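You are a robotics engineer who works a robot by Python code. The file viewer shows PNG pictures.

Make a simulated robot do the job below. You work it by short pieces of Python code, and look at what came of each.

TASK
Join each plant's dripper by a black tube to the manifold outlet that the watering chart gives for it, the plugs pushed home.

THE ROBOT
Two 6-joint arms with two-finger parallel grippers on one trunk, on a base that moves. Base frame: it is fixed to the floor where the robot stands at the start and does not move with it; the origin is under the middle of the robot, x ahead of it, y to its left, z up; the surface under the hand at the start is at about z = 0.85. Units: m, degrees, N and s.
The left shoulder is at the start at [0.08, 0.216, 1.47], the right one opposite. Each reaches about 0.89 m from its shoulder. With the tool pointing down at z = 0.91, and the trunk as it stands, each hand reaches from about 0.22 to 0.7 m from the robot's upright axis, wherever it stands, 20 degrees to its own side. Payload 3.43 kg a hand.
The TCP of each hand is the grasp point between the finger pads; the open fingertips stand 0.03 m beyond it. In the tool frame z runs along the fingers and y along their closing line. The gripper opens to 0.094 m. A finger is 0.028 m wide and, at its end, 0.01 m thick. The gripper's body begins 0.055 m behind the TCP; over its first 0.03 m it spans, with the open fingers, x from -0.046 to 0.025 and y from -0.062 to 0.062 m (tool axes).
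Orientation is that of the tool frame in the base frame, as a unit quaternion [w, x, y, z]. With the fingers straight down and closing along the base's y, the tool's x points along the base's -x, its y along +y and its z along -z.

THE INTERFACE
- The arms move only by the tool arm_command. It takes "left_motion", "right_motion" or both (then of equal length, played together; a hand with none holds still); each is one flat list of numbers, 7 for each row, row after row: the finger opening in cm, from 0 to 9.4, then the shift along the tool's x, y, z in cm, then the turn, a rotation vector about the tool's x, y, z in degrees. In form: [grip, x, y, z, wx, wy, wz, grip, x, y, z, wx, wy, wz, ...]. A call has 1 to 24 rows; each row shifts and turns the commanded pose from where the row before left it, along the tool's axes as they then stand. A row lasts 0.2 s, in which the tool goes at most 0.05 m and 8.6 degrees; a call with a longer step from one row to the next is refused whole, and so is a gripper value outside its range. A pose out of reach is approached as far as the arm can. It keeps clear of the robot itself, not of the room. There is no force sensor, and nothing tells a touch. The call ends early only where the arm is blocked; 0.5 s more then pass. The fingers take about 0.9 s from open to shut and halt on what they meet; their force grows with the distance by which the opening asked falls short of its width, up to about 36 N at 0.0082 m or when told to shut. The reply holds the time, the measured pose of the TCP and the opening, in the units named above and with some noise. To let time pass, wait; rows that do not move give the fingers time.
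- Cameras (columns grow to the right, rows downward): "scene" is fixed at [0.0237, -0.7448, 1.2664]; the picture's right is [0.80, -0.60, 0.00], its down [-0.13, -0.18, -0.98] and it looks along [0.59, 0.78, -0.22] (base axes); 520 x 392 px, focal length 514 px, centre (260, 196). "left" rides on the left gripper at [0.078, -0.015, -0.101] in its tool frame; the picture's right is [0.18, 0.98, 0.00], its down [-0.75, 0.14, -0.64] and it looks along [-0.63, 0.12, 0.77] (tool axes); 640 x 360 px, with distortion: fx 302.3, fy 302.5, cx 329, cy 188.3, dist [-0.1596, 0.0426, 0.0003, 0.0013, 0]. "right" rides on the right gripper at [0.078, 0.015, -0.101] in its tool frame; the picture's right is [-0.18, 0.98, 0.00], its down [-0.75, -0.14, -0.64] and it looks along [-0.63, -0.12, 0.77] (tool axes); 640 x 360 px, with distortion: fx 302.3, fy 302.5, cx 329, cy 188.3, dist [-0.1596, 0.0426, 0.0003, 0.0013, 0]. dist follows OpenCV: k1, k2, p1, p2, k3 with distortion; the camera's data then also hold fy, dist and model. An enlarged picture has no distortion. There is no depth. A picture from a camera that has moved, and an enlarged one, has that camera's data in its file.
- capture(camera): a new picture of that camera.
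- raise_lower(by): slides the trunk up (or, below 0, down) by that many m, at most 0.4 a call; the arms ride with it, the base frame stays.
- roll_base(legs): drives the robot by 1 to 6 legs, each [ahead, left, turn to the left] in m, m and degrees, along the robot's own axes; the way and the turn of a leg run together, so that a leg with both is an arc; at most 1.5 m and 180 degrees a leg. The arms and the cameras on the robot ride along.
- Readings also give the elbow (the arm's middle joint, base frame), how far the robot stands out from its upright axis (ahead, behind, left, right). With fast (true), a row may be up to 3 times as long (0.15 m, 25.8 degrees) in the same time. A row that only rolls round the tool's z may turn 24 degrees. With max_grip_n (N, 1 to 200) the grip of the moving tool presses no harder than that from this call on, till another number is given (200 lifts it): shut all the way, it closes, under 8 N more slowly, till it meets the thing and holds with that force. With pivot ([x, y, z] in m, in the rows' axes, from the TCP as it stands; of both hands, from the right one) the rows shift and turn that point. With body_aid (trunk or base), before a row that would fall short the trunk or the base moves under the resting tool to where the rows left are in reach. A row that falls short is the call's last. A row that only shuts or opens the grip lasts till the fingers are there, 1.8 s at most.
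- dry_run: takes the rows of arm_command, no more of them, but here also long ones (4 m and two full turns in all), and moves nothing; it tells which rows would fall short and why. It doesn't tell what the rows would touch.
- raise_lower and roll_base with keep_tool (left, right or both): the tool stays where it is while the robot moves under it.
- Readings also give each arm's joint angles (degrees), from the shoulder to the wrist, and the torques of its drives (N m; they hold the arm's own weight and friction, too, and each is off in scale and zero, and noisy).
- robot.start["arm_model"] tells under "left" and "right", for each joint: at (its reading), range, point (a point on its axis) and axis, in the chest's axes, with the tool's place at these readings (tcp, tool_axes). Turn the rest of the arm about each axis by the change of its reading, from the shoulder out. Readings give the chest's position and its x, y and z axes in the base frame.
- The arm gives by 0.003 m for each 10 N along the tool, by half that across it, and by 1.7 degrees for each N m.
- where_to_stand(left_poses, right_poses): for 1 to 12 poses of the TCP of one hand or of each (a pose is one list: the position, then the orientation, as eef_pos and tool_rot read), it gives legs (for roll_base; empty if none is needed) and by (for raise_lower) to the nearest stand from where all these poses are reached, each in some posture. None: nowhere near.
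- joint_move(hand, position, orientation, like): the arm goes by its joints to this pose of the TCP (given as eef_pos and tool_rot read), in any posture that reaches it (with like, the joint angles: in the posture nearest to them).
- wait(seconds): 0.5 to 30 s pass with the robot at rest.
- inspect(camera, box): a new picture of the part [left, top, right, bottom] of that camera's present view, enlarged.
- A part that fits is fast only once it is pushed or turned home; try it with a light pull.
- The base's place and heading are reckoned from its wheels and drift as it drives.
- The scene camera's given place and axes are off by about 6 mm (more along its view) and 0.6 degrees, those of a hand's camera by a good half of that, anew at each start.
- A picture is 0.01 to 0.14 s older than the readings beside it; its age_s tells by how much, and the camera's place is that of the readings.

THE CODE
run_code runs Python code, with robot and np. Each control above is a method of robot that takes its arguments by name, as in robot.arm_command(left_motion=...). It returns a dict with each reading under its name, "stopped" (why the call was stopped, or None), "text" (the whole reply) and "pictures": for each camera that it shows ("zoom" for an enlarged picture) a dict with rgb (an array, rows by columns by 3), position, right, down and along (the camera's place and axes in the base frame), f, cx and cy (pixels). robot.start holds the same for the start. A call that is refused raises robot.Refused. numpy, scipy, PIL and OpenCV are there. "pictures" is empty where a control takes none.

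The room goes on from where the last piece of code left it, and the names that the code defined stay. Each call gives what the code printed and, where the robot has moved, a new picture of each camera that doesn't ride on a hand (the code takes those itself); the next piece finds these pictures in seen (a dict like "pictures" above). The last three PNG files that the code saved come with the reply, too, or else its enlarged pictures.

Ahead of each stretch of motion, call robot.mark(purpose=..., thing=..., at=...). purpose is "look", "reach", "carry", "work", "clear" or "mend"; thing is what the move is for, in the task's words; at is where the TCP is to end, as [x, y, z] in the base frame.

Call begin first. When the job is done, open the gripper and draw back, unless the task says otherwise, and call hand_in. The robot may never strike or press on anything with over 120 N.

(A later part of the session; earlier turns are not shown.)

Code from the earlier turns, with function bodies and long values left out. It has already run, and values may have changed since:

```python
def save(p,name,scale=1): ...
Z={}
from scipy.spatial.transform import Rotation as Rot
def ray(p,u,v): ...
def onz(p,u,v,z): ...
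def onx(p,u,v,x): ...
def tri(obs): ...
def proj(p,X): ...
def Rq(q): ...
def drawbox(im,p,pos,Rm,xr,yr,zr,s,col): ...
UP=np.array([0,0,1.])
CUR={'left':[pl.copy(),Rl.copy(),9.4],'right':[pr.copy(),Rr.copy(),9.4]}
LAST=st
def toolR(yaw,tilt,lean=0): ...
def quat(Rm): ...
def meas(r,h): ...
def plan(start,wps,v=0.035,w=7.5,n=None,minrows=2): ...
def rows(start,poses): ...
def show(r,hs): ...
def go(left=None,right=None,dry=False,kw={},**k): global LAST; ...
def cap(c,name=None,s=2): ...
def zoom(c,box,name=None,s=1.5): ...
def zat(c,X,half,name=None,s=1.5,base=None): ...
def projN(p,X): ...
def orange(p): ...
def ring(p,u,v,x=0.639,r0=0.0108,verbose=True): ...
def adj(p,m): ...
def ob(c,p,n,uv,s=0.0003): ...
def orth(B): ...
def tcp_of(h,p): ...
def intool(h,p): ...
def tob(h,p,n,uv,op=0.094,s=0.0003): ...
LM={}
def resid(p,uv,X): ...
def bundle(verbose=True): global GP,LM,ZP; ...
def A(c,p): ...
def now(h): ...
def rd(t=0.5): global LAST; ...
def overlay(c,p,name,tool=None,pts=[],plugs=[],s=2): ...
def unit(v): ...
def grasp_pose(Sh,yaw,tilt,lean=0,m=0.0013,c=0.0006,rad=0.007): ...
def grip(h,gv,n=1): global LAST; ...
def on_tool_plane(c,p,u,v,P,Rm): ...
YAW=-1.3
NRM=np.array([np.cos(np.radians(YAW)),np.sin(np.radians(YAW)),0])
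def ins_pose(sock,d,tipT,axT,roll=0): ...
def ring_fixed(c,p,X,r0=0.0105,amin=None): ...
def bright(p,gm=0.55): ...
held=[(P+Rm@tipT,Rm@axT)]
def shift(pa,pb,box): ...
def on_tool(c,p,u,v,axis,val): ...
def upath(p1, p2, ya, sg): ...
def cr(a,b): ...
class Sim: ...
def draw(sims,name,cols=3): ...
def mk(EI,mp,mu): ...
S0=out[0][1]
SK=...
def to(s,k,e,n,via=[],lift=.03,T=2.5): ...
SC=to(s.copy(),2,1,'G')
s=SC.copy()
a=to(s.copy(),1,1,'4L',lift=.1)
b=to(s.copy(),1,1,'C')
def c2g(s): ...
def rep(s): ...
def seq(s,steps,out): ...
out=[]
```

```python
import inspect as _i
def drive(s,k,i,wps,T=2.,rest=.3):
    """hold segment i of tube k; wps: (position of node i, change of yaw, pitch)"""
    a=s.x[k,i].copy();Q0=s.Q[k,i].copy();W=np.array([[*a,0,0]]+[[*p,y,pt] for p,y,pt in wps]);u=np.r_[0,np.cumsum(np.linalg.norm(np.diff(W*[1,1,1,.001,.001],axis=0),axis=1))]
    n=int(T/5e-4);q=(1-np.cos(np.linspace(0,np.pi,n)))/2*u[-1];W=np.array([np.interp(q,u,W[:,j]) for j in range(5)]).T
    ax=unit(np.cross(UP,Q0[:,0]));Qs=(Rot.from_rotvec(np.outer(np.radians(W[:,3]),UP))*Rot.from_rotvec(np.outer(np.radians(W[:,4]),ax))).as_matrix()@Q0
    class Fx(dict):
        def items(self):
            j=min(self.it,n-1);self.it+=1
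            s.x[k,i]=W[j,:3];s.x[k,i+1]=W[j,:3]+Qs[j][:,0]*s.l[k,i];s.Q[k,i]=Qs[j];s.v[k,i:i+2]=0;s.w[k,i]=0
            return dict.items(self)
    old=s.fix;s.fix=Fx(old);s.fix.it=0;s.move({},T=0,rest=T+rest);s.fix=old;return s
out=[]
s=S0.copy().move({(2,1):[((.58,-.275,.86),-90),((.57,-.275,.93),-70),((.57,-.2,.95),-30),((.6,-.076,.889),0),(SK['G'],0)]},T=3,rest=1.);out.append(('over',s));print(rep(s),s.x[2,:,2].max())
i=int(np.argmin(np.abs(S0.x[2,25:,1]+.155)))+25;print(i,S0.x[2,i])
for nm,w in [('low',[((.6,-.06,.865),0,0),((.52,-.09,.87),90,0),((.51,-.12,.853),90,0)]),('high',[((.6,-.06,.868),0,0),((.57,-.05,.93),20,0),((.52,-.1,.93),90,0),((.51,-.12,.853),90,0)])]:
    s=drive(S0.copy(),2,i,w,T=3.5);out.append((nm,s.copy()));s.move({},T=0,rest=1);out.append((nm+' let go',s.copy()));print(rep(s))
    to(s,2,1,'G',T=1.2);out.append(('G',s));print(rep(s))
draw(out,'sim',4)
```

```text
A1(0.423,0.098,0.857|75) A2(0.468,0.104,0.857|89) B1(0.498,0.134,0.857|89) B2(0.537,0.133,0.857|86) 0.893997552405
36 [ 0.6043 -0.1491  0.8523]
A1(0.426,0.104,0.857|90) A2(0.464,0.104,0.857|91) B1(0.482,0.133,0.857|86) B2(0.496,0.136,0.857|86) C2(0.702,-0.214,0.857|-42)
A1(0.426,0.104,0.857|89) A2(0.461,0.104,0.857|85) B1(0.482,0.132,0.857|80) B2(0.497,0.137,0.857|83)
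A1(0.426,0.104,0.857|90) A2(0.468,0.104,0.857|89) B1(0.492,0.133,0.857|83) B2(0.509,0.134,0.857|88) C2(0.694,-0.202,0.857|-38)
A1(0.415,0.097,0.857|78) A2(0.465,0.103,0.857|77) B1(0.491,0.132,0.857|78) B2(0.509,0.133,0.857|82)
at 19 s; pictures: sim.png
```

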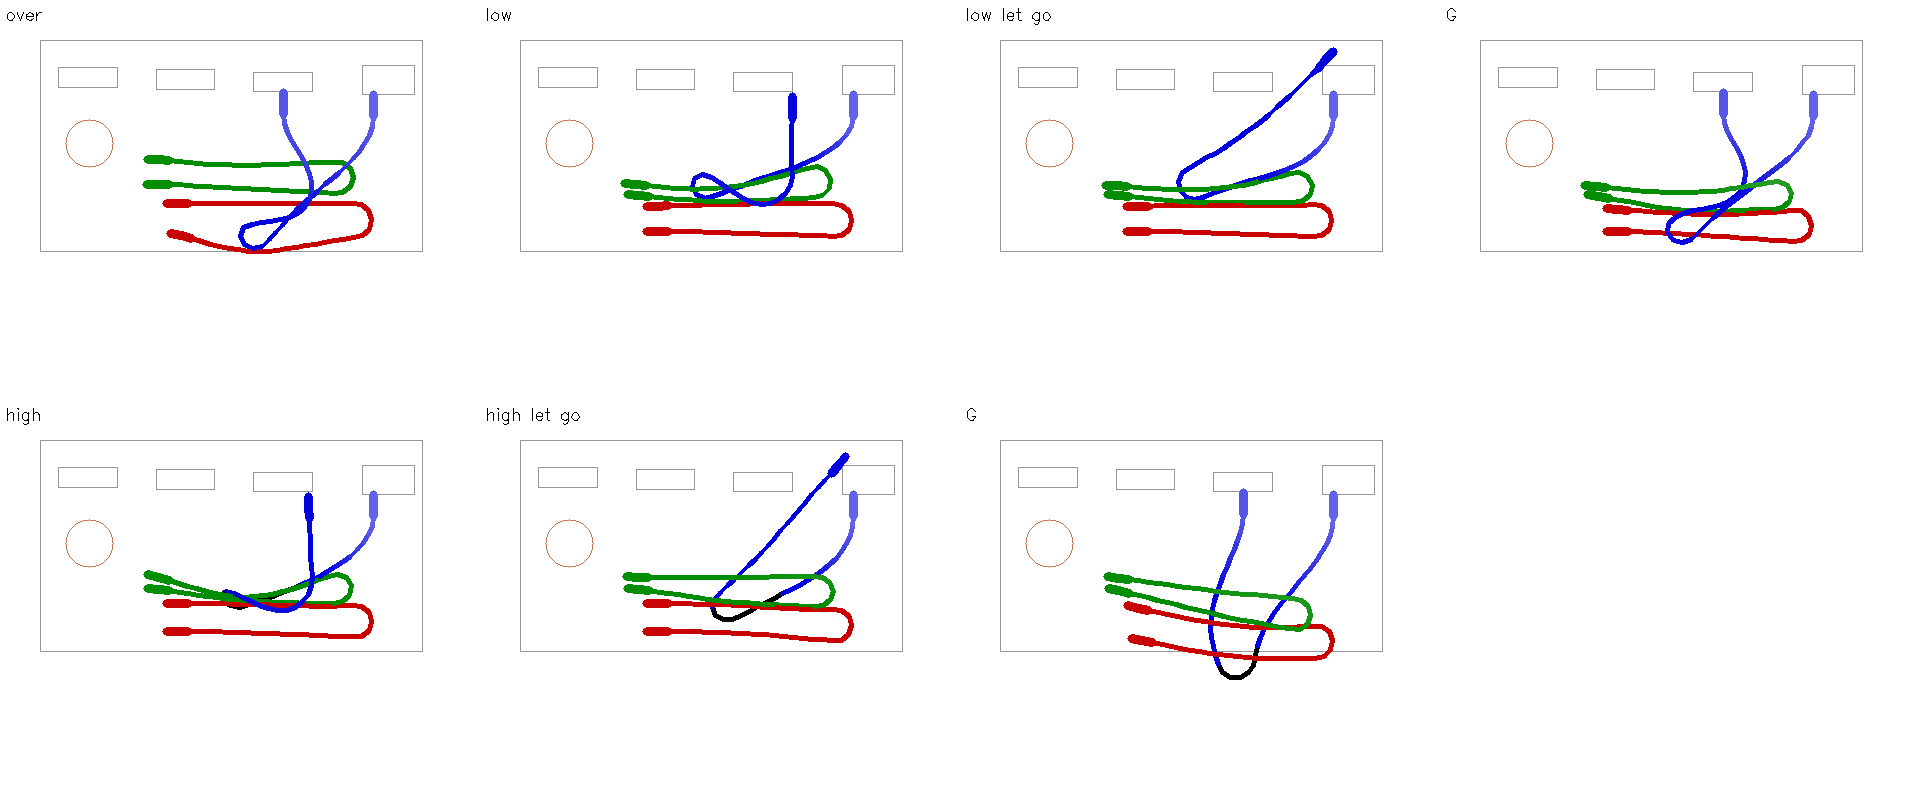

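View /workdir/runs/start0/sim.png

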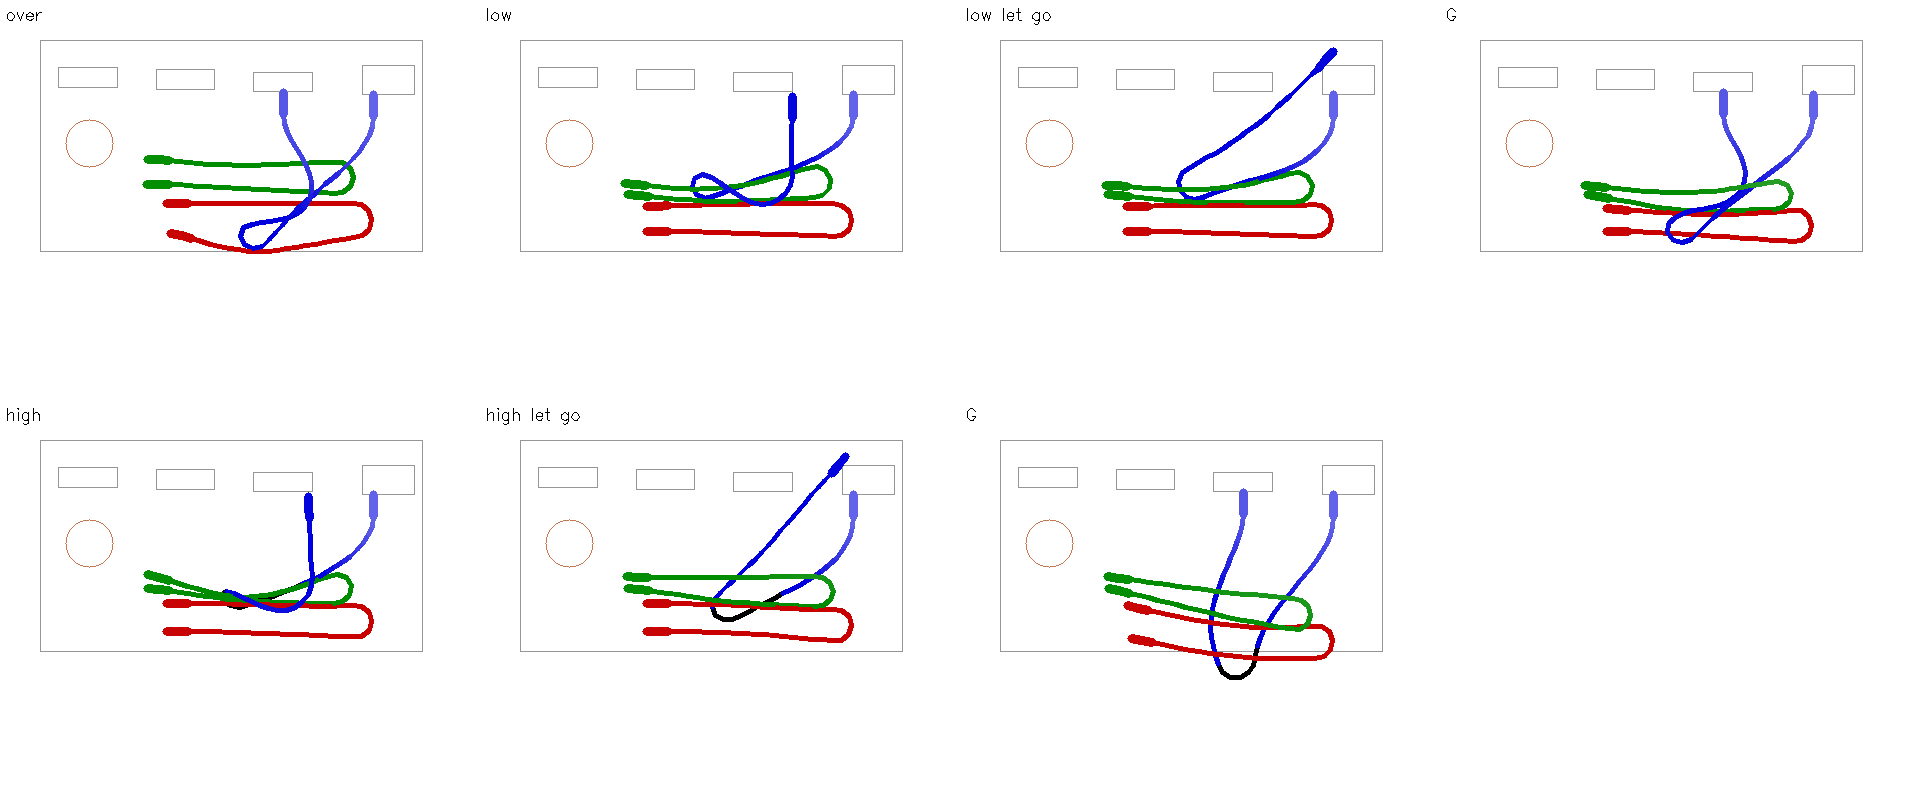

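```python
import types
co=Sim.move.__code__
consts=tuple({60:300,30:120,80:150}.get(c,c) if type(c) is int else c for c in co.co_consts)
Sim.move=types.FunctionType(co.replace(co_consts=consts),globals(),'move',Sim.move.__defaults__)
BASES=[mk(5e-4,.004,.6),mk(5.5e-4,.004,.7),mk(4.5e-4,.003,.55)]
for b in BASES: print(rep(b))
out=[]
paths={'low':[((.58,-.275,.86),-90),((.57,-.275,.925),-90),((.575,-.2,.925),-60),((.6,-.076,.889),0),(SK['G'],0)],
 'turn first':[((.58,-.275,.86),-90),((.58,-.28,.93),-30),((.59,-.22,.96),0),((.59,-.12,.93),0),((.6,-.076,.889),0),(SK['G'],0)],
 'high':[((.58,-.275,.86),-90),((.57,-.275,.98),-60),((.58,-.2,1.02),0),((.6,-.1,.97),0),((.6,-.076,.889),0),(SK['G'],0)]}
RES={}
for nm,w in paths.items():
    for j,b in enumerate(BASES):
        s=b.copy().move({(2,1):w},T=3,rest=.6);out.append((nm,s));RES[nm,j]=s;print(nm,rep(s),round(s.x[2,:,2].max(),3))
draw(out,'sim',3)
```

```text
A1(0.426,0.104,0.857|89) A2(0.468,0.104,0.857|90) B1(0.498,0.134,0.857|89) B2(0.536,0.133,0.857|86) C2(0.610,-0.271,0.857|-86)
A1(0.426,0.104,0.857|89) A2(0.468,0.104,0.857|90) B1(0.499,0.134,0.857|85) B2(0.536,0.133,0.857|87) C2(0.617,-0.269,0.857|-76)
A1(0.426,0.104,0.857|89) A2(0.468,0.104,0.857|90) B1(0.498,0.134,0.857|89) B2(0.534,0.133,0.857|87) C2(0.617,-0.276,0.857|-80)
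low A1(0.418,0.097,0.857|80) A2(0.468,0.104,0.857|89) B1(0.498,0.134,0.857|88) B2(0.536,0.133,0.857|86) 0.894
low A1(0.424,0.098,0.857|75) A2(0.468,0.104,0.857|90) B1(0.498,0.133,0.857|83) B2(0.535,0.134,0.857|90) 0.894
low A1(0.422,0.104,0.857|92) A2(0.436,0.103,0.857|95) B1(0.499,0.134,0.857|86) B2(0.534,0.133,0.857|87) 0.894
turn first A1(0.427,0.104,0.857|87) A2(0.468,0.104,0.857|89) B1(0.498,0.134,0.857|88) B2(0.537,0.133,0.857|86) 0.894
turn first A1(0.427,0.104,0.857|87) A2(0.468,0.104,0.857|89) B1(0.499,0.134,0.857|85) B2(0.536,0.133,0.857|87) 0.894
turn first A1(0.427,0.104,0.857|86) A2(0.468,0.104,0.857|89) B1(0.499,0.134,0.857|86) B2(0.534,0.133,0.857|87) 0.894
high A1(0.426,0.104,0.857|89) A2(0.468,0.104,0.857|89) B1(0.498,0.134,0.857|89) B2(0.536,0.133,0.857|85) 0.894
high A1(0.426,0.104,0.857|89) A2(0.468,0.104,0.857|89) B1(0.499,0.134,0.857|85) B2(0.536,0.133,0.857|87) 0.894
high A1(0.426,0.104,0.857|89) A2(0.468,0.104,0.857|89) B1(0.499,0.134,0.857|86) B2(0.534,0.133,0.857|87) 0.894
at 19 s; pictures: sim.png
```

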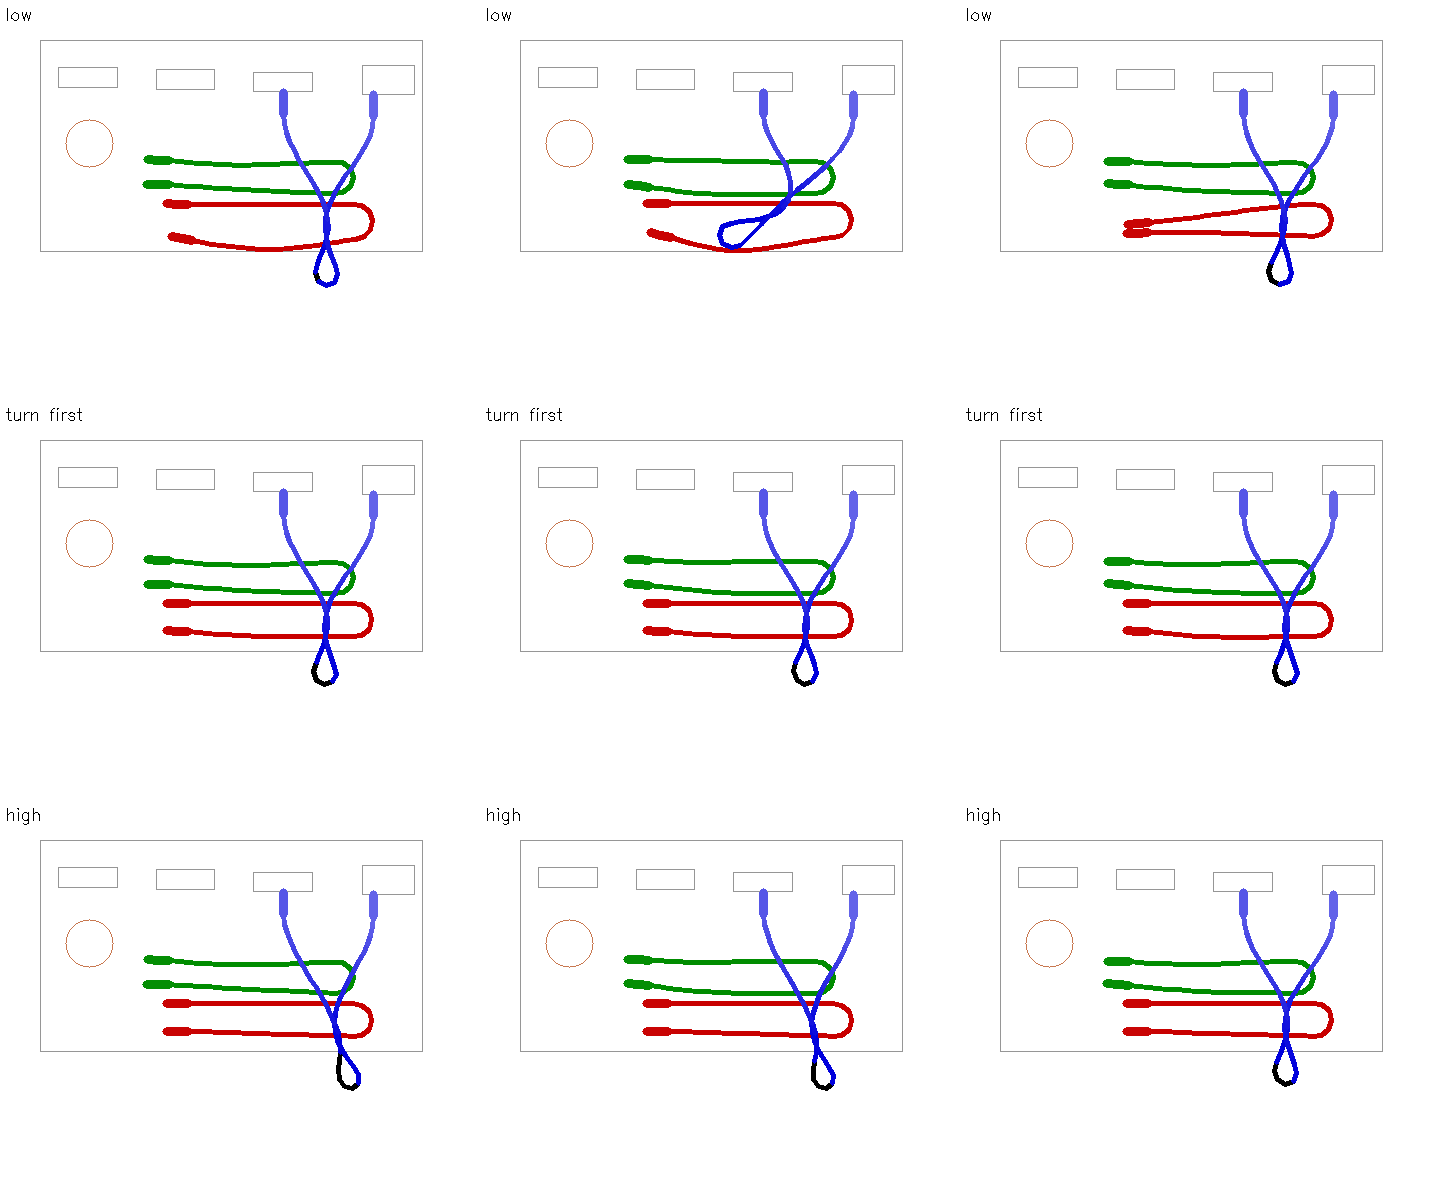

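```python
def boxpts(xr,yr,zr,d=0.006):
    g=[np.linspace(a,b,max(2,int(abs(b-a)/d)+1)) for a,b in(xr,yr,zr)];G=np.stack(np.meshgrid(*g,indexing='ij'),-1)
    m=np.ones(G.shape[:3],bool);m[1:-1,1:-1,1:-1]=False;return G[m]
def gripper_pts(h,op):
    sg=1 if h=='right' else -1;o=op/200;t=np.linspace(0,2*np.pi,24)
    return {'fingers':np.vstack([boxpts((-.014,.014),(s_*o,s_*(o+w)),zr) for s_ in(1,-1) for w,zr in[(.01,(.01,.03)),(.015,(-.055,.01))]]),
     'body':boxpts((-.024,.025),(-.048,.048),(-.105,-.055)),'block':boxpts((-.046,-.02),(-.03,.03),(-.1,-.055)),
     'wrist':np.vstack([np.c_[rr*np.cos(t),rr*np.sin(t),np.full(24,z)] for z,rr in[(-.11,.038),(-.13,.04),(-.15,.04),(-.18,.045),(-.205,.05),(-.23,.045)]]),
     'camera':boxpts((.066,.108),(sg*.017-.02,sg*.017+.02),(-.135,-.088),.01)}
OBST={'manifold':[.636,-.278,.85,.685,-.198,1.052],'G':[.639,-.12,.85,.672,-.03,.936],'F':[.6425,.03,.85,.675,.12,.936],'C':[.646,.18,.85,.679,.27,.936],
 'Gspout':[.648,-.112,.93,.72,-.07,.96],'Fspout':[.652,.038,.93,.72,.08,.96],'Cspout':[.656,.188,.93,.72,.23,.96],'Gplant':[.68,-.13,.97,.78,-.02,1.07],'Cplant':[.685,.17,.97,.78,.28,1.07],'table':[.39,-.29,.8,.81,.3,.8496]}
def clear(h,poses,extra={},lim=0.012):
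    best={}
    for i,(p,Rm,gv) in enumerate(poses):
        for part,X in gripper_pts(h,max(gv,1.23)).items():
            Wd=p+X@Rm.T
            for n,b in {**OBST,**extra}.items():
                b=np.array(b);d=np.maximum(b[:3]-Wd,Wd-b[3:]);sd=(np.linalg.norm(np.maximum(d,0),axis=1)+np.minimum(d.max(1),0)).min()
                if sd<best.get((part,n),(lim,))[0]: best[part,n]=(sd,i)
    print('clearances',{k:(round(float(v[0])*1000,1),v[1]) for k,v in best.items()},'of',len(poses))
c0=list(CUR['right'])
g,Rg=grasp_pose([0.6025,-0.2674,0.8566],-95,12,m=0.002)
off=-Rg[:,1]*0.024;g=g+off;print(g,off)
neutral=[c0[0]+NRM*0.003,c0[1],2.6]
W=[(neutral[0]+[-0.02,0,0.024],c0[1],3.0),(np.array([0.572,-0.245,0.948]),toolR(-55,17),5.5),(g+[0,0,0.035],Rg,6.8)]
clear('right',plan(neutral,W+[(g,Rg,6.8)]),{'plug2L':[.57,-.222,.886,.636,-.208,.901]})
_=go(right=W+[(g,Rg,6.8)],dry=True)
```

```text
[ 0.5805 -0.244   0.8817] [-0.0239  0.0021 -0.    ]
clearances {('fingers', 'plug2L'): (6.7, 15), ('fingers', 'manifold'): (4.5, 14), ('body', 'manifold'): (3.7, 14), ('fingers', 'table'): (-0.2, 15), ('wrist', 'manifold'): (8.5, 15)} of 16
16 rows: every row is in reach
at 19 s; pictures: scene
```

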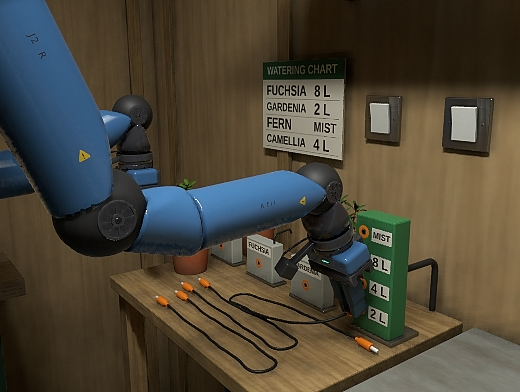

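```python
robot.mark(purpose='clear',thing='plug in the 2 L outlet',at=[float(x) for x in W[0][0]])
r=go(right=[tuple(neutral)],n=1);r=grip('right',2.6)
robot.mark(purpose='reach',thing='other plug of the first tube',at=[float(x) for x in g])
W[-1]=(g+[-0.002,0,0.03],Rg,6.8)
r=go(right=W)
r=rd();show(r,['right'])
R8,P,Rm=now('right');op=r['right_opening'];save(R8,'r8.png',2)
a2=unit([0.6011-0.6058,-0.282+0.2336,0]);pg=[(np.array([0.6011,-0.282,0.8566]),a2)]
Z['r8p']=zat('right',pg[0][0]-a2*.025,70,base=R8);overlay('right',Z['r8p'],'o1',(P,Rm,op),plugs=pg)
Z['s8']=zoom('scene',[320,290,410,360]);overlay('scene',bright(Z['s8'],.8),'o2',(P,Rm,op),plugs=pg+[(LM['2L']+NRM*.0145,NRM)])
```

```text
right t 20.2 pos [ 0.6098 -0.2149  0.9238] err mm [0.991  0.0457 0.2316] rot err [0.23 0.1  0.18] open 0.026 j [-0.2, 15.2, 0.0, 78.5, -0.2, -70.8, 1.3] tq [-0.09, 13.99, 0.1, 7.07, 0.01, 0.43, 0.02]
right t 20.5 pos [ 0.609  -0.216   0.9238] err mm [ 0.191  -1.0543  0.2316] rot err [ 0.23 -0.01  0.18] open 0.026 j [-0.2, 15.2, 0.0, 78.5, -0.2, -70.8, 1.3] tq [0.13, 13.92, 0.27, 7.2, 0.06, 0.42, -0.07]
right t 23.8 pos [ 0.5797 -0.2437  0.9118] err mm [1.244  0.2951 0.1127] rot err [-0.01  0.15  0.26] open 0.0673 j [-1.5, 25.1, 0.0, 63.6, -11.9, -90.2, 96.4] tq [-0.02, 15.78, -0.18, 7.08, -0.14, -0.12, -0.03]
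right t 24.3 pos [ 0.5792 -0.2434  0.9119] err mm [0.744  0.5951 0.2127] rot err [0.06 0.08 0.34] open 0.0673 j [-1.6, 25.0, 0.0, 63.8, -11.9, -90.2, 96.3] tq [0.03, 15.64, -0.14, 7.12, -0.21, -0.01, -0.07]
right now [ 0.5781 -0.2434  0.9111] err [-0.37  0.59 -0.6 ] [0.03 0.26 0.41]
at 24 s; pictures: scene, r8.png, o1.png, o2.png
```

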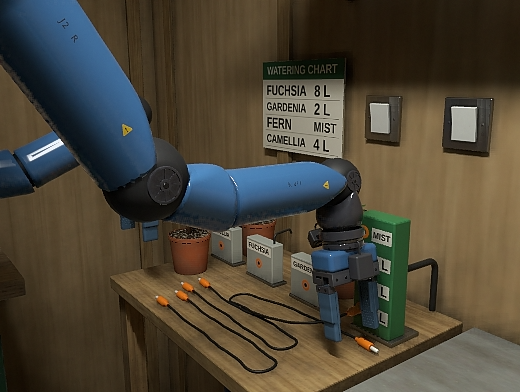

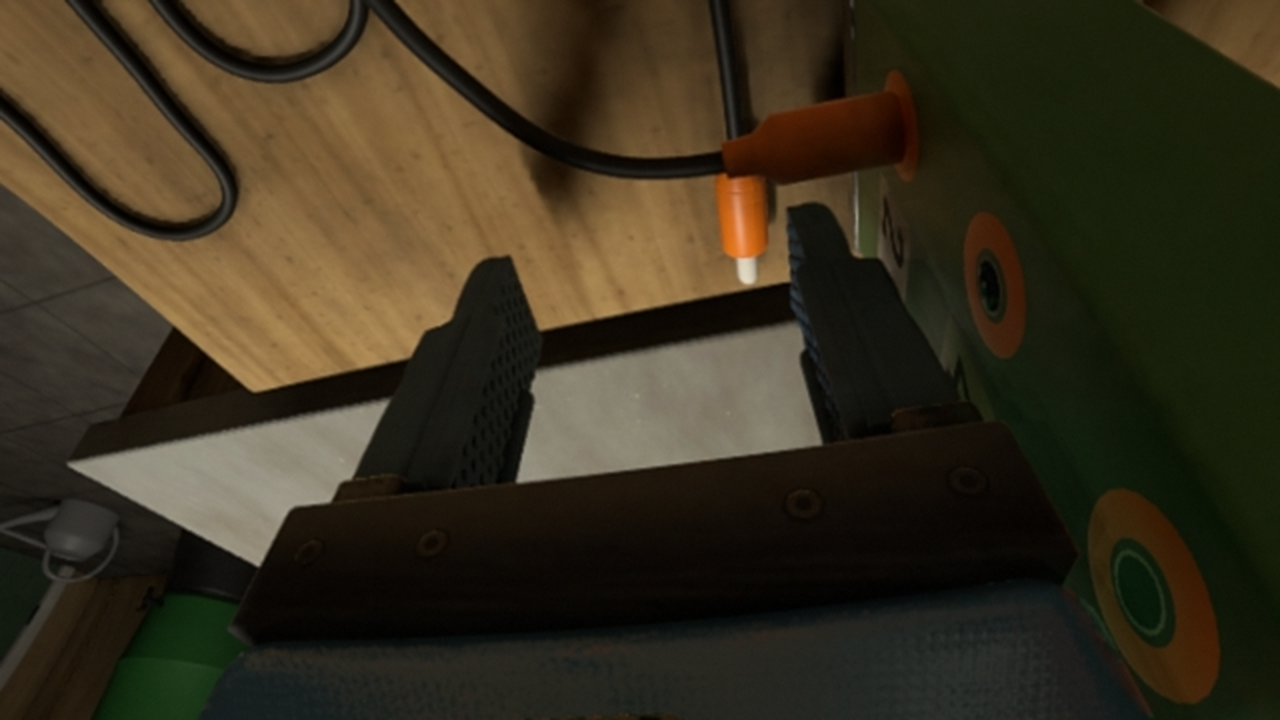

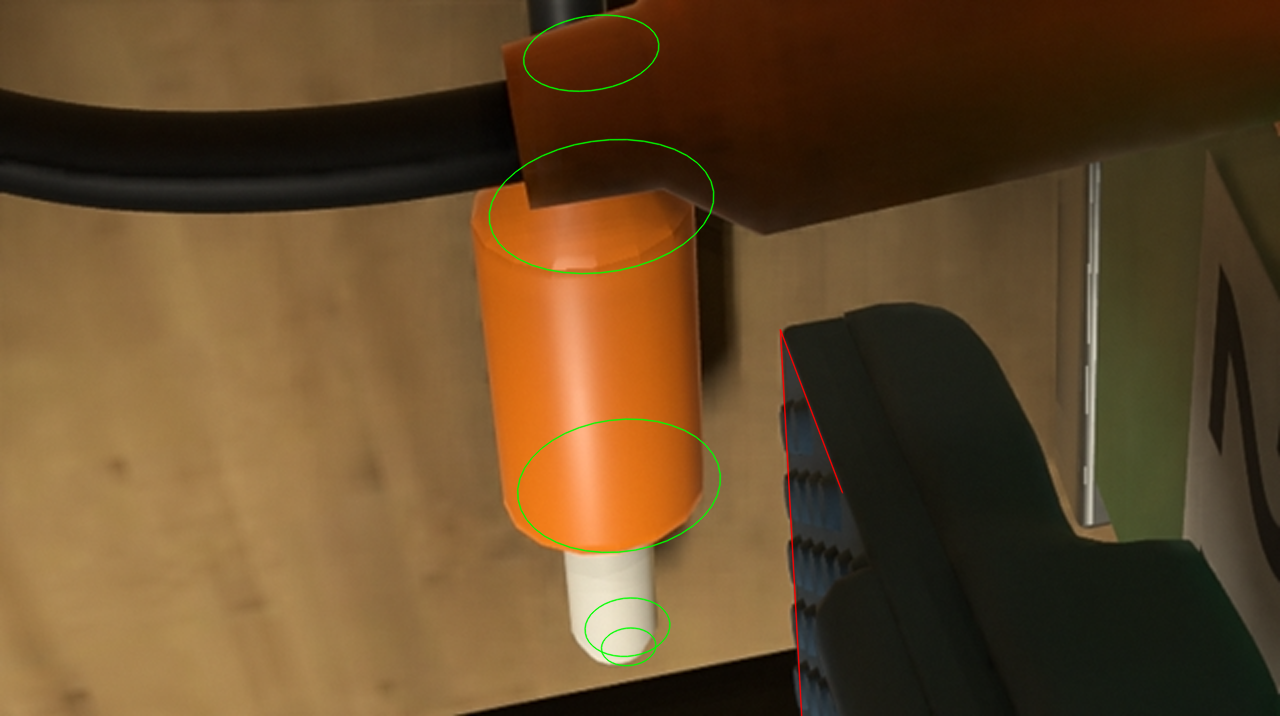

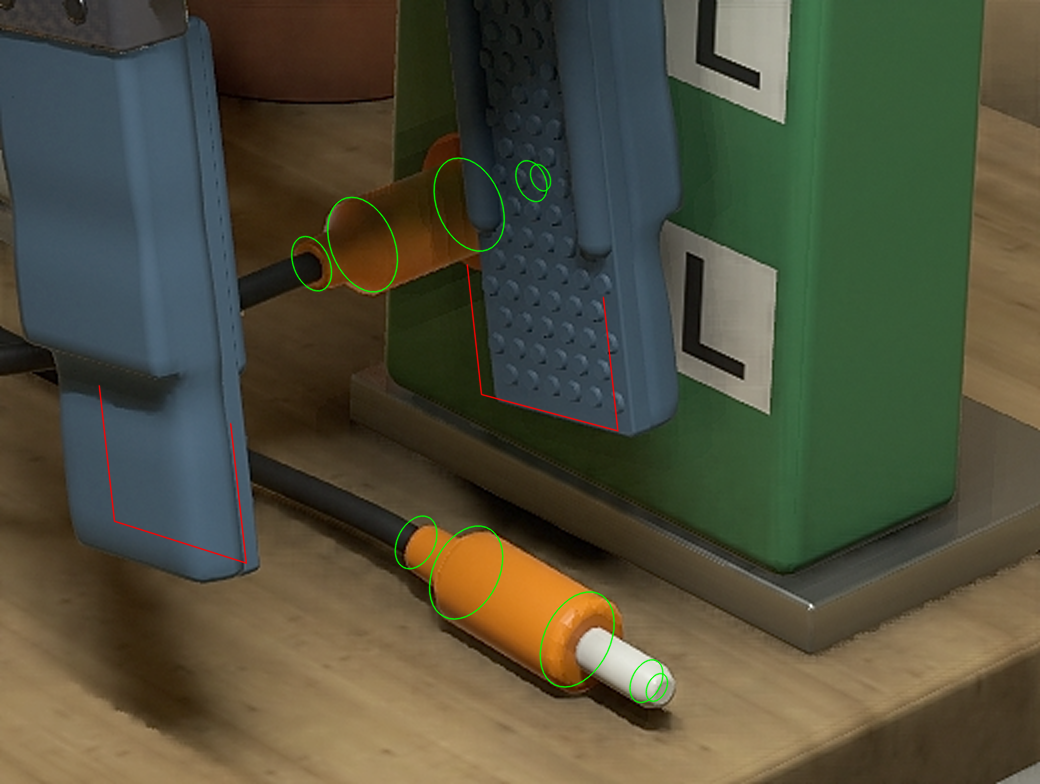

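```python
r=go(right=[(g+[-0.0003,-0.0005,0.0],Rg,6.8)],v=0.015)
r=go(right=[(CUR['right'][0],Rg,1.8)],n=6)
r=grip('right',0)
R9,P,Rm=now('right');op=r['right_opening']
Z['r9p']=zoom('right',[270,85,390,195]);overlay('right',bright(Z['r9p'],.7),'o1',(P,Rm,op),plugs=pg)
Z['s9']=zoom('scene',[315,310,385,365]);overlay('scene',bright(Z['s9'],.8),'o2',(P,Rm,op),plugs=pg)
```

```text
right t 25.4 pos [ 0.582  -0.2457  0.8828] err mm [ 1.844  -1.2049  1.1127] rot err [-0.01  0.27 -0.16] open 0.0668 j [-1.5, 26.8, 0.0, 55.4, -12.0, -83.9, 98.1] tq [-1.31, 15.42, -0.1, 6.12, 0.32, 0.49, -0.06]
right t 28.1 pos [ 0.5817 -0.2441  0.8813] err mm [ 1.544   0.3951 -0.3873] rot err [ 0.14 -0.01  0.28] open 0.0174 j [-1.6, 26.6, 0.0, 55.7, -11.9, -83.8, 97.7] tq [-0.41, 14.62, 0.06, 6.16, 0.08, 0.09, -0.02]
right t 28.5 pos [ 0.5813 -0.2442  0.8813] err mm [ 1.144   0.2951 -0.3873] rot err [ 0.14 -0.01  0.28] open 0.0123 j [-1.5, 26.5, 0.0, 55.9, -11.9, -83.8, 97.6] tq [0.46, 14.55, 0.22, 5.76, -0.11, -0.1, -0.01]
right now [ 0.5803 -0.2443  0.8813] err [ 0.12  0.17 -0.34] [0.19 0.05 0.28]
at 29 s; pictures: scene, o1.png, o2.png
```

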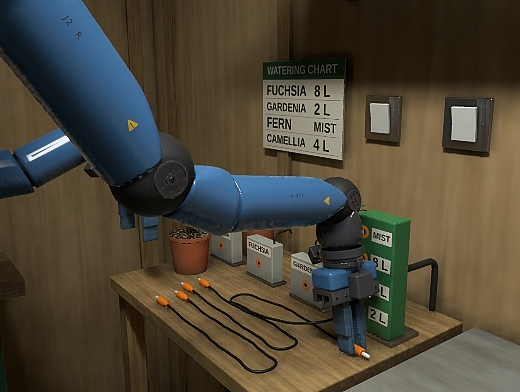

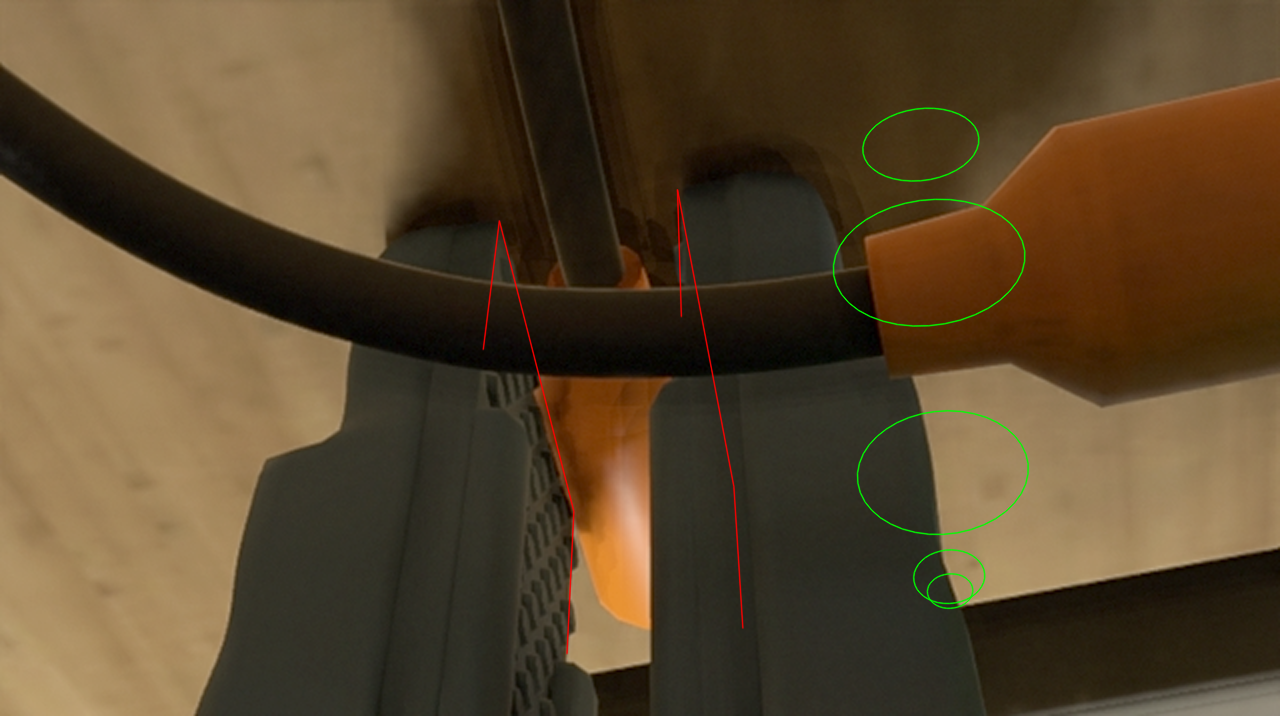

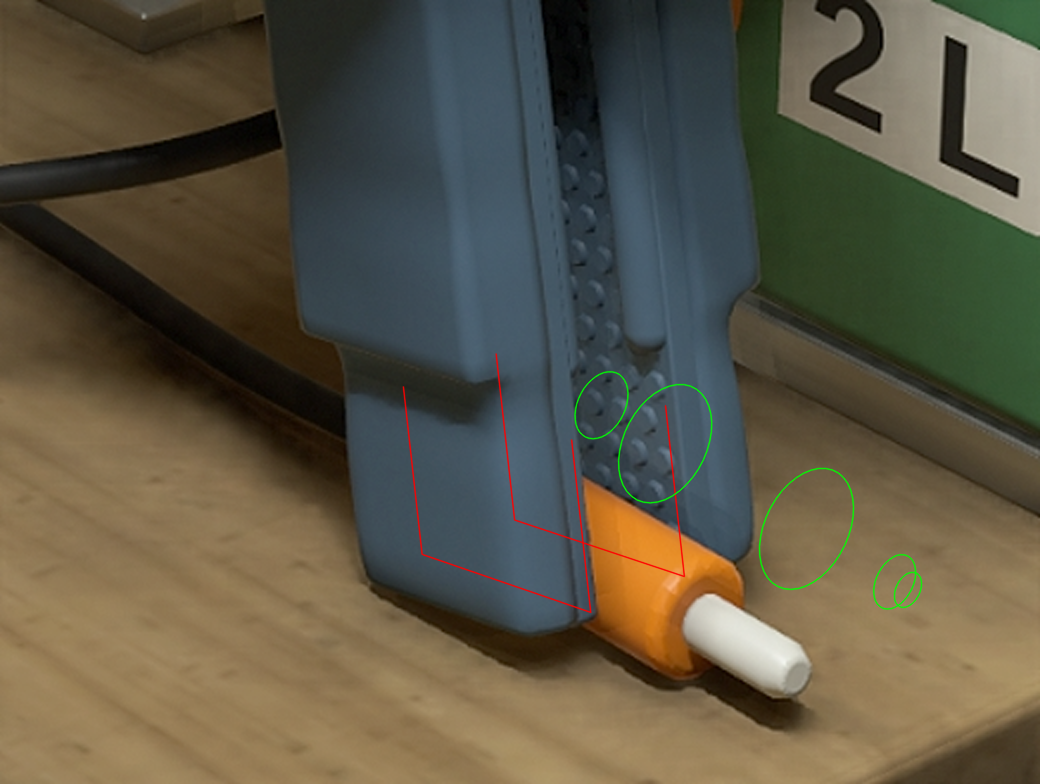

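```python
tipT=on_tool_plane('scene',Z['s9'],(795-5)/2,(678-6)/2,P,Rm);axT=Rm.T@unit([*(-Rm[:2,0]),0])
print(tipT,axT,'world',P+Rm@tipT)
tipw=P+Rm@tipT;tipw[2]=0.8566;tipT=Rm.T@(tipw-P);tipT[1]=0;print(tipT)
overlay('scene',bright(Z['s9'],.8),'o2',(P,Rm,op),plugs=[(P+Rm@tipT,Rm@axT)])
overlay('right',bright(Z['r9p'],.7),'o1',(P,Rm,op),plugs=[(P+Rm@tipT,Rm@axT)])
def hold(tip,yaw,tipT,axT):
    Rm=toolR(yaw,np.degrees(np.arctan2(axT[2],-axT[0])));return np.array(tip)-Rm@tipT,Rm,0
p1,Ri=ins_pose(LM['G'],-0.010,tipT,axT)
c0=list(CUR['right'])
W=[(c0[0]+[-0.006,-0.012,0.03],c0[1],0),hold([0.59,-0.295,0.945],-45,tipT,axT),hold([0.602,-0.225,0.99],-5,tipT,axT),hold([0.61,-0.125,0.95],YAW,tipT,axT),hold([0.618,-0.078,0.897],YAW,tipT,axT),(p1,Ri,0)]
clear('right',plan(c0,W),{'plug2L':[.57,-.222,.886,.636,-.208,.901]})
_=go(right=W,dry=True)
```

```text
[-0.0365 -0.      0.032 ] [-0.9788  0.0002  0.2048] world [ 0.5768 -0.2864  0.8575]
[-0.0363  0.      0.0329]
clearances {('body', 'manifold'): (7.5, 0)} of 20
20 rows: every row is in reach
at 29 s; pictures: scene, o2.png, o1.png
```

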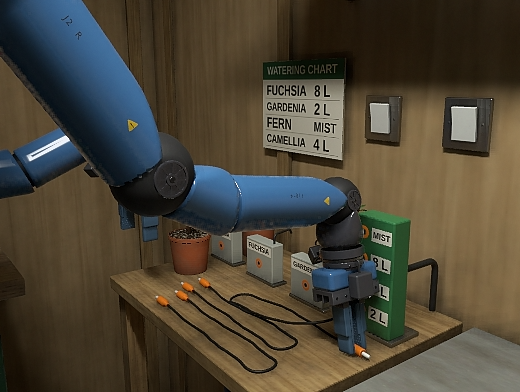

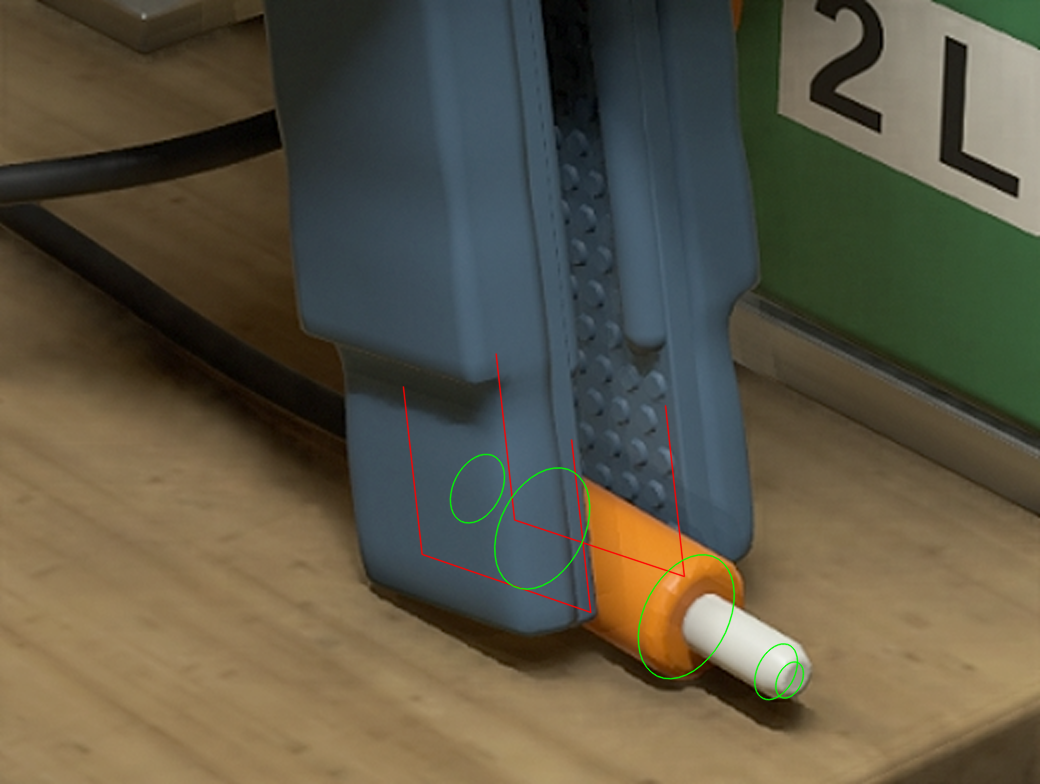

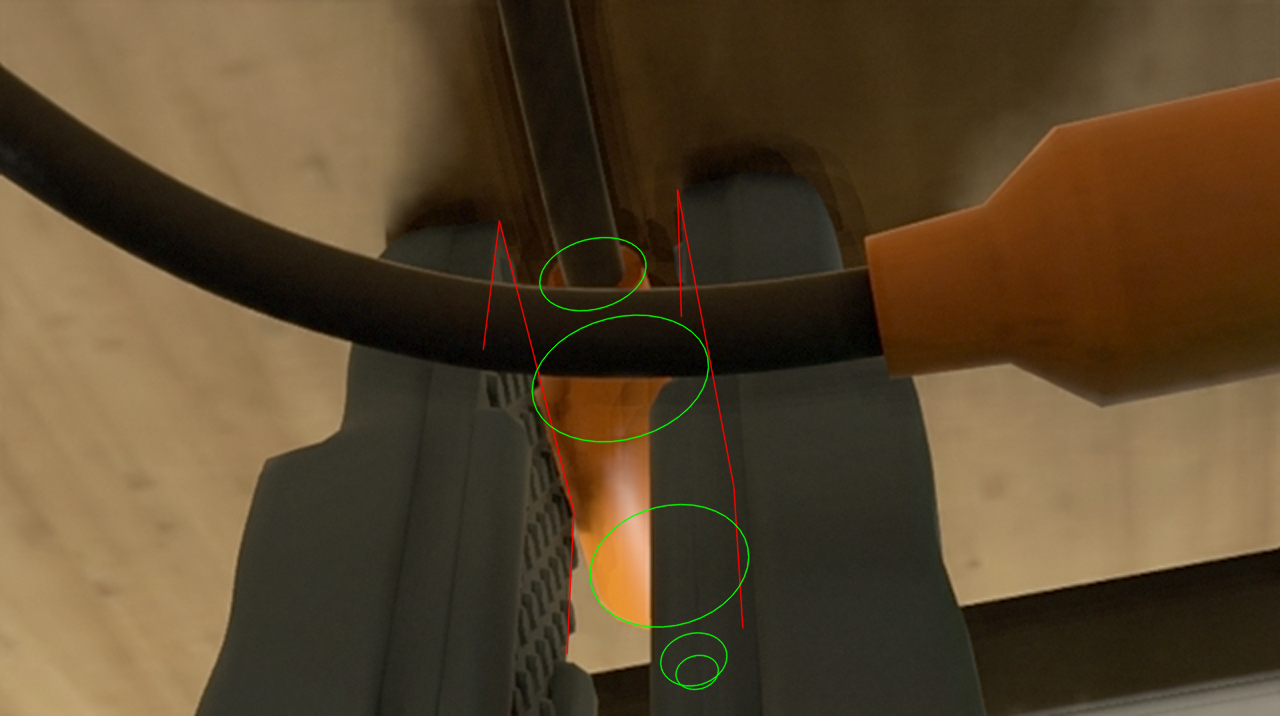

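```python
robot.mark(purpose='carry',thing='other plug of the first tube to the Gardenia dripper',at=[float(x) for x in p1])
r=go(right=W,v=0.03)
r=rd();show(r,['right'])
def look_ins(h,n,half=24):
    global P,Rm,held,ZS,ZH,HP
    HP,P,Rm=now(h);op=LAST[h+'_opening'];held=[(P+Rm@tipT,Rm@axT)]
    print('tip-ring',(held[0][0]-LM[n])*1000)
    ZS=zat('scene',LM[n]-NRM*.015,half);overlay('scene',bright(ZS,.75),'o2',(P,Rm,op),plugs=held,pts=[LM[n]])
    ZH=zat(h,held[0][0]-NRM*.012,75,base=HP);overlay(h,bright(ZH,.65),'o1',(P,Rm,op),plugs=held,pts=[LM[n]])
Z['sw']=zoom('scene',[130,230,410,392],'sw',2.2)
look_ins('right','G')
```

```text
right t 33.3 pos [ 0.5896 -0.0758  0.9135] err mm [ 1.2116 -1.0892  0.1412] rot err [ 0.23 -0.12  0.17] open 0.0123 j [-16.9, 22.0, 0.0, 68.8, -3.6, -79.5, 18.4] tq [0.05, 15.37, -0.09, 7.33, 0.03, 0.09, -0.04]
right t 33.9 pos [ 0.5896 -0.0758  0.9134] err mm [ 1.2116 -1.0892  0.0412] rot err [ 0.23 -0.12  0.17] open 0.0123 j [-16.9, 21.9, 0.0, 68.9, -3.6, -79.6, 18.4] tq [-0.19, 15.52, -0.19, 7.18, -0.01, 0.2, 0.05]
right now [ 0.59   -0.0745  0.9131] err [ 1.64  0.25 -0.24] [0.05 0.06 0.09]
tip-ring [-8.3786  0.5658 -0.2863]
at 34 s; pictures: scene, sw.png, o2.png, o1.png
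```

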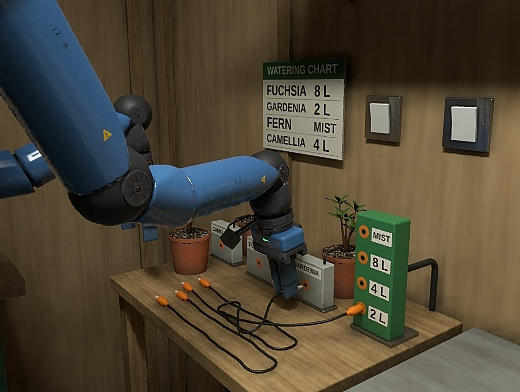

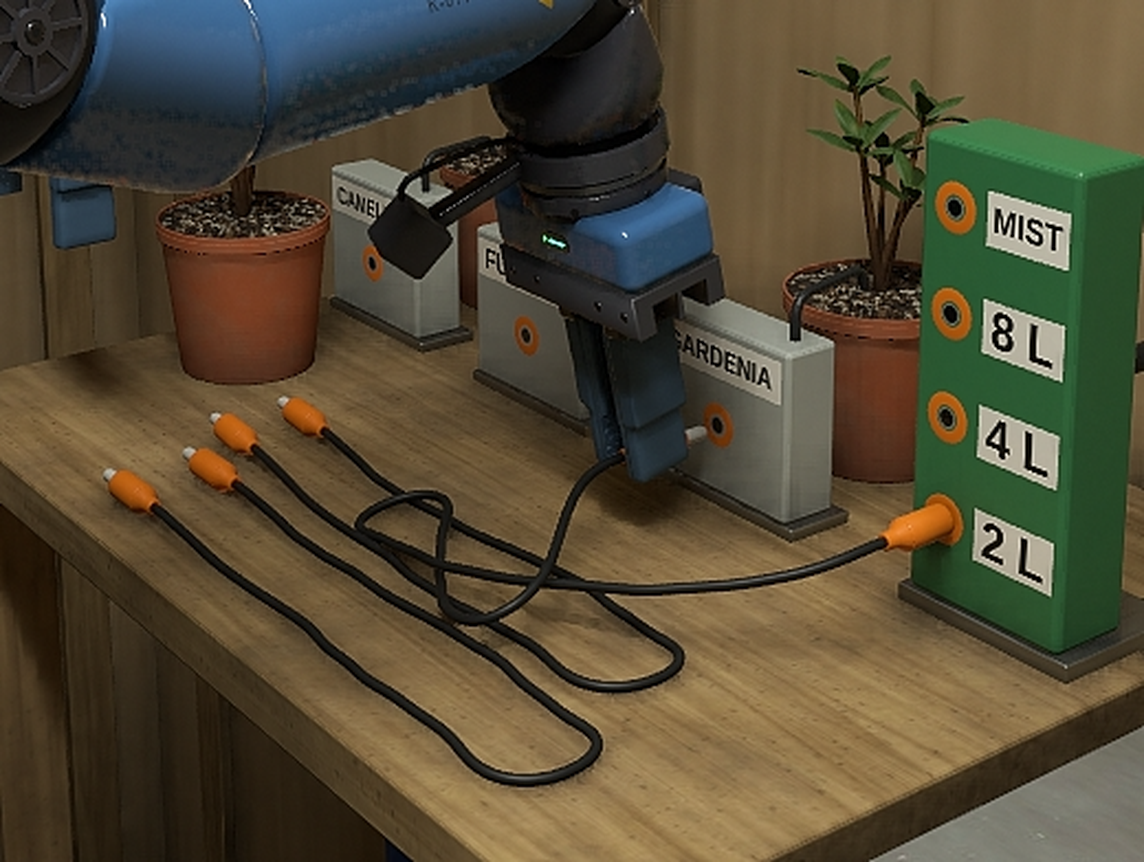

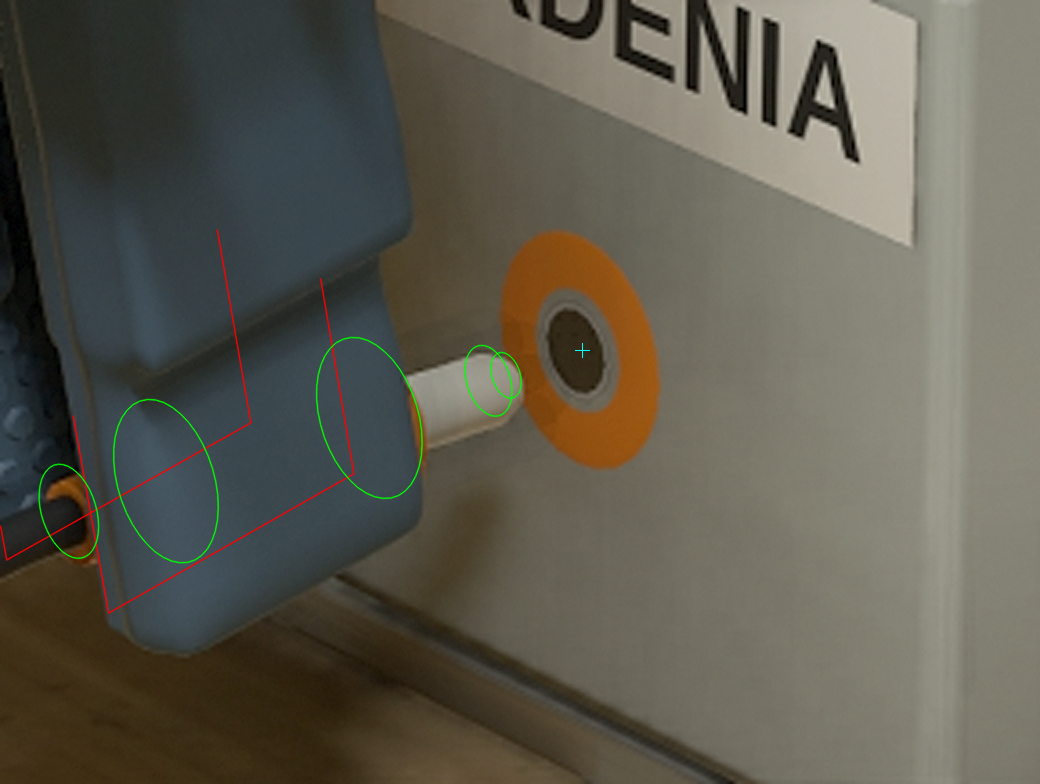

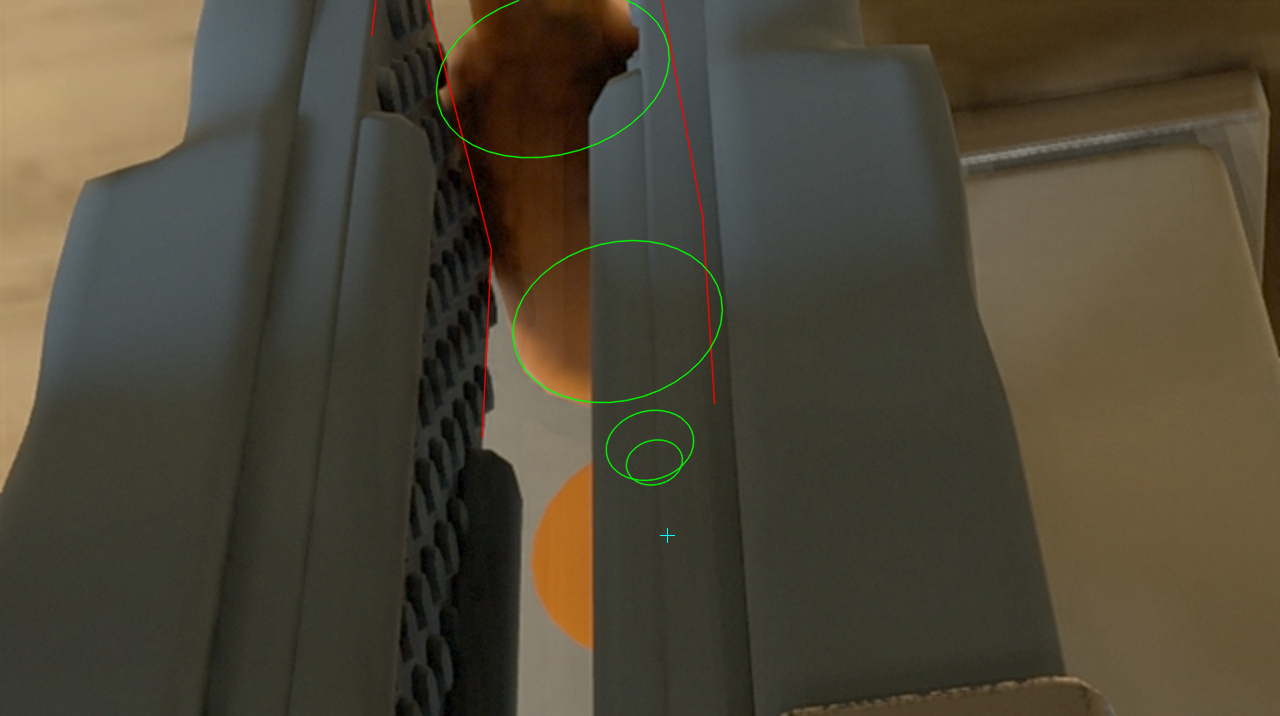

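```python
def rel(h,n,dtip,r0=0.0103,use_hand=True):
    """dtip: seen minus drawn tip in the scene overlay (px of the 2x picture). Gives tip minus hole: along, left, up in mm"""
    qs=A('scene',ZS);tip=held[0][0]
    cs,_=ring_fixed('scene',ZS,LM[n],r0)
    o,d=ray(qs,*(projN(qs,tip)[0]+np.array(dtip)/2));ts=o+d*((tip-o)@d)
    rowsA=[];b=[]
    for e in (qs['right'],np.cross(d,qs['right'])):
        e=unit(e-d*(e@d));rowsA.append(e/0.0002);b.append(e@(ts-cs)/0.0002)
    if use_hand:
        ch,_=ring_fixed(h,ZH,LM[n],r0);qh=A(h,ZH);d=unit(ch-qh['position'])
        for e,sg in ((qh['right'],.0003),(np.cross(d,qh['right']),.0006)):
            e=unit(e-d*(e@d));rowsA.append(e/sg);b.append(e@(tip-ch)/sg)
    for e in np.eye(3): rowsA.append(e/0.001);b.append(e@(tip-LM[n])/0.001)
    x=np.linalg.lstsq(np.array(rowsA),np.array(b),rcond=None)[0];res=np.array(rowsA)@x-b
    o=np.array([x@NRM,x@np.cross(UP,NRM),x[2]]);print('tip-hole along,left,up',(o*1000).round(2),'res',res.round(1));return o
o=rel('right','G',(2,9))
```

```text
scene ring shift mm [0.01 0.31 0.13] n 180 inl 115
right ring shift mm [0.   0.12 0.87] n 55 inl 55
tip-hole along,left,up [-8.1   0.17 -1.31] res [-0.1 -0.2 -0.2  0.1  0.3 -0.2 -1. ]
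at 34 s; pictures: none, as the robot has not moved
```

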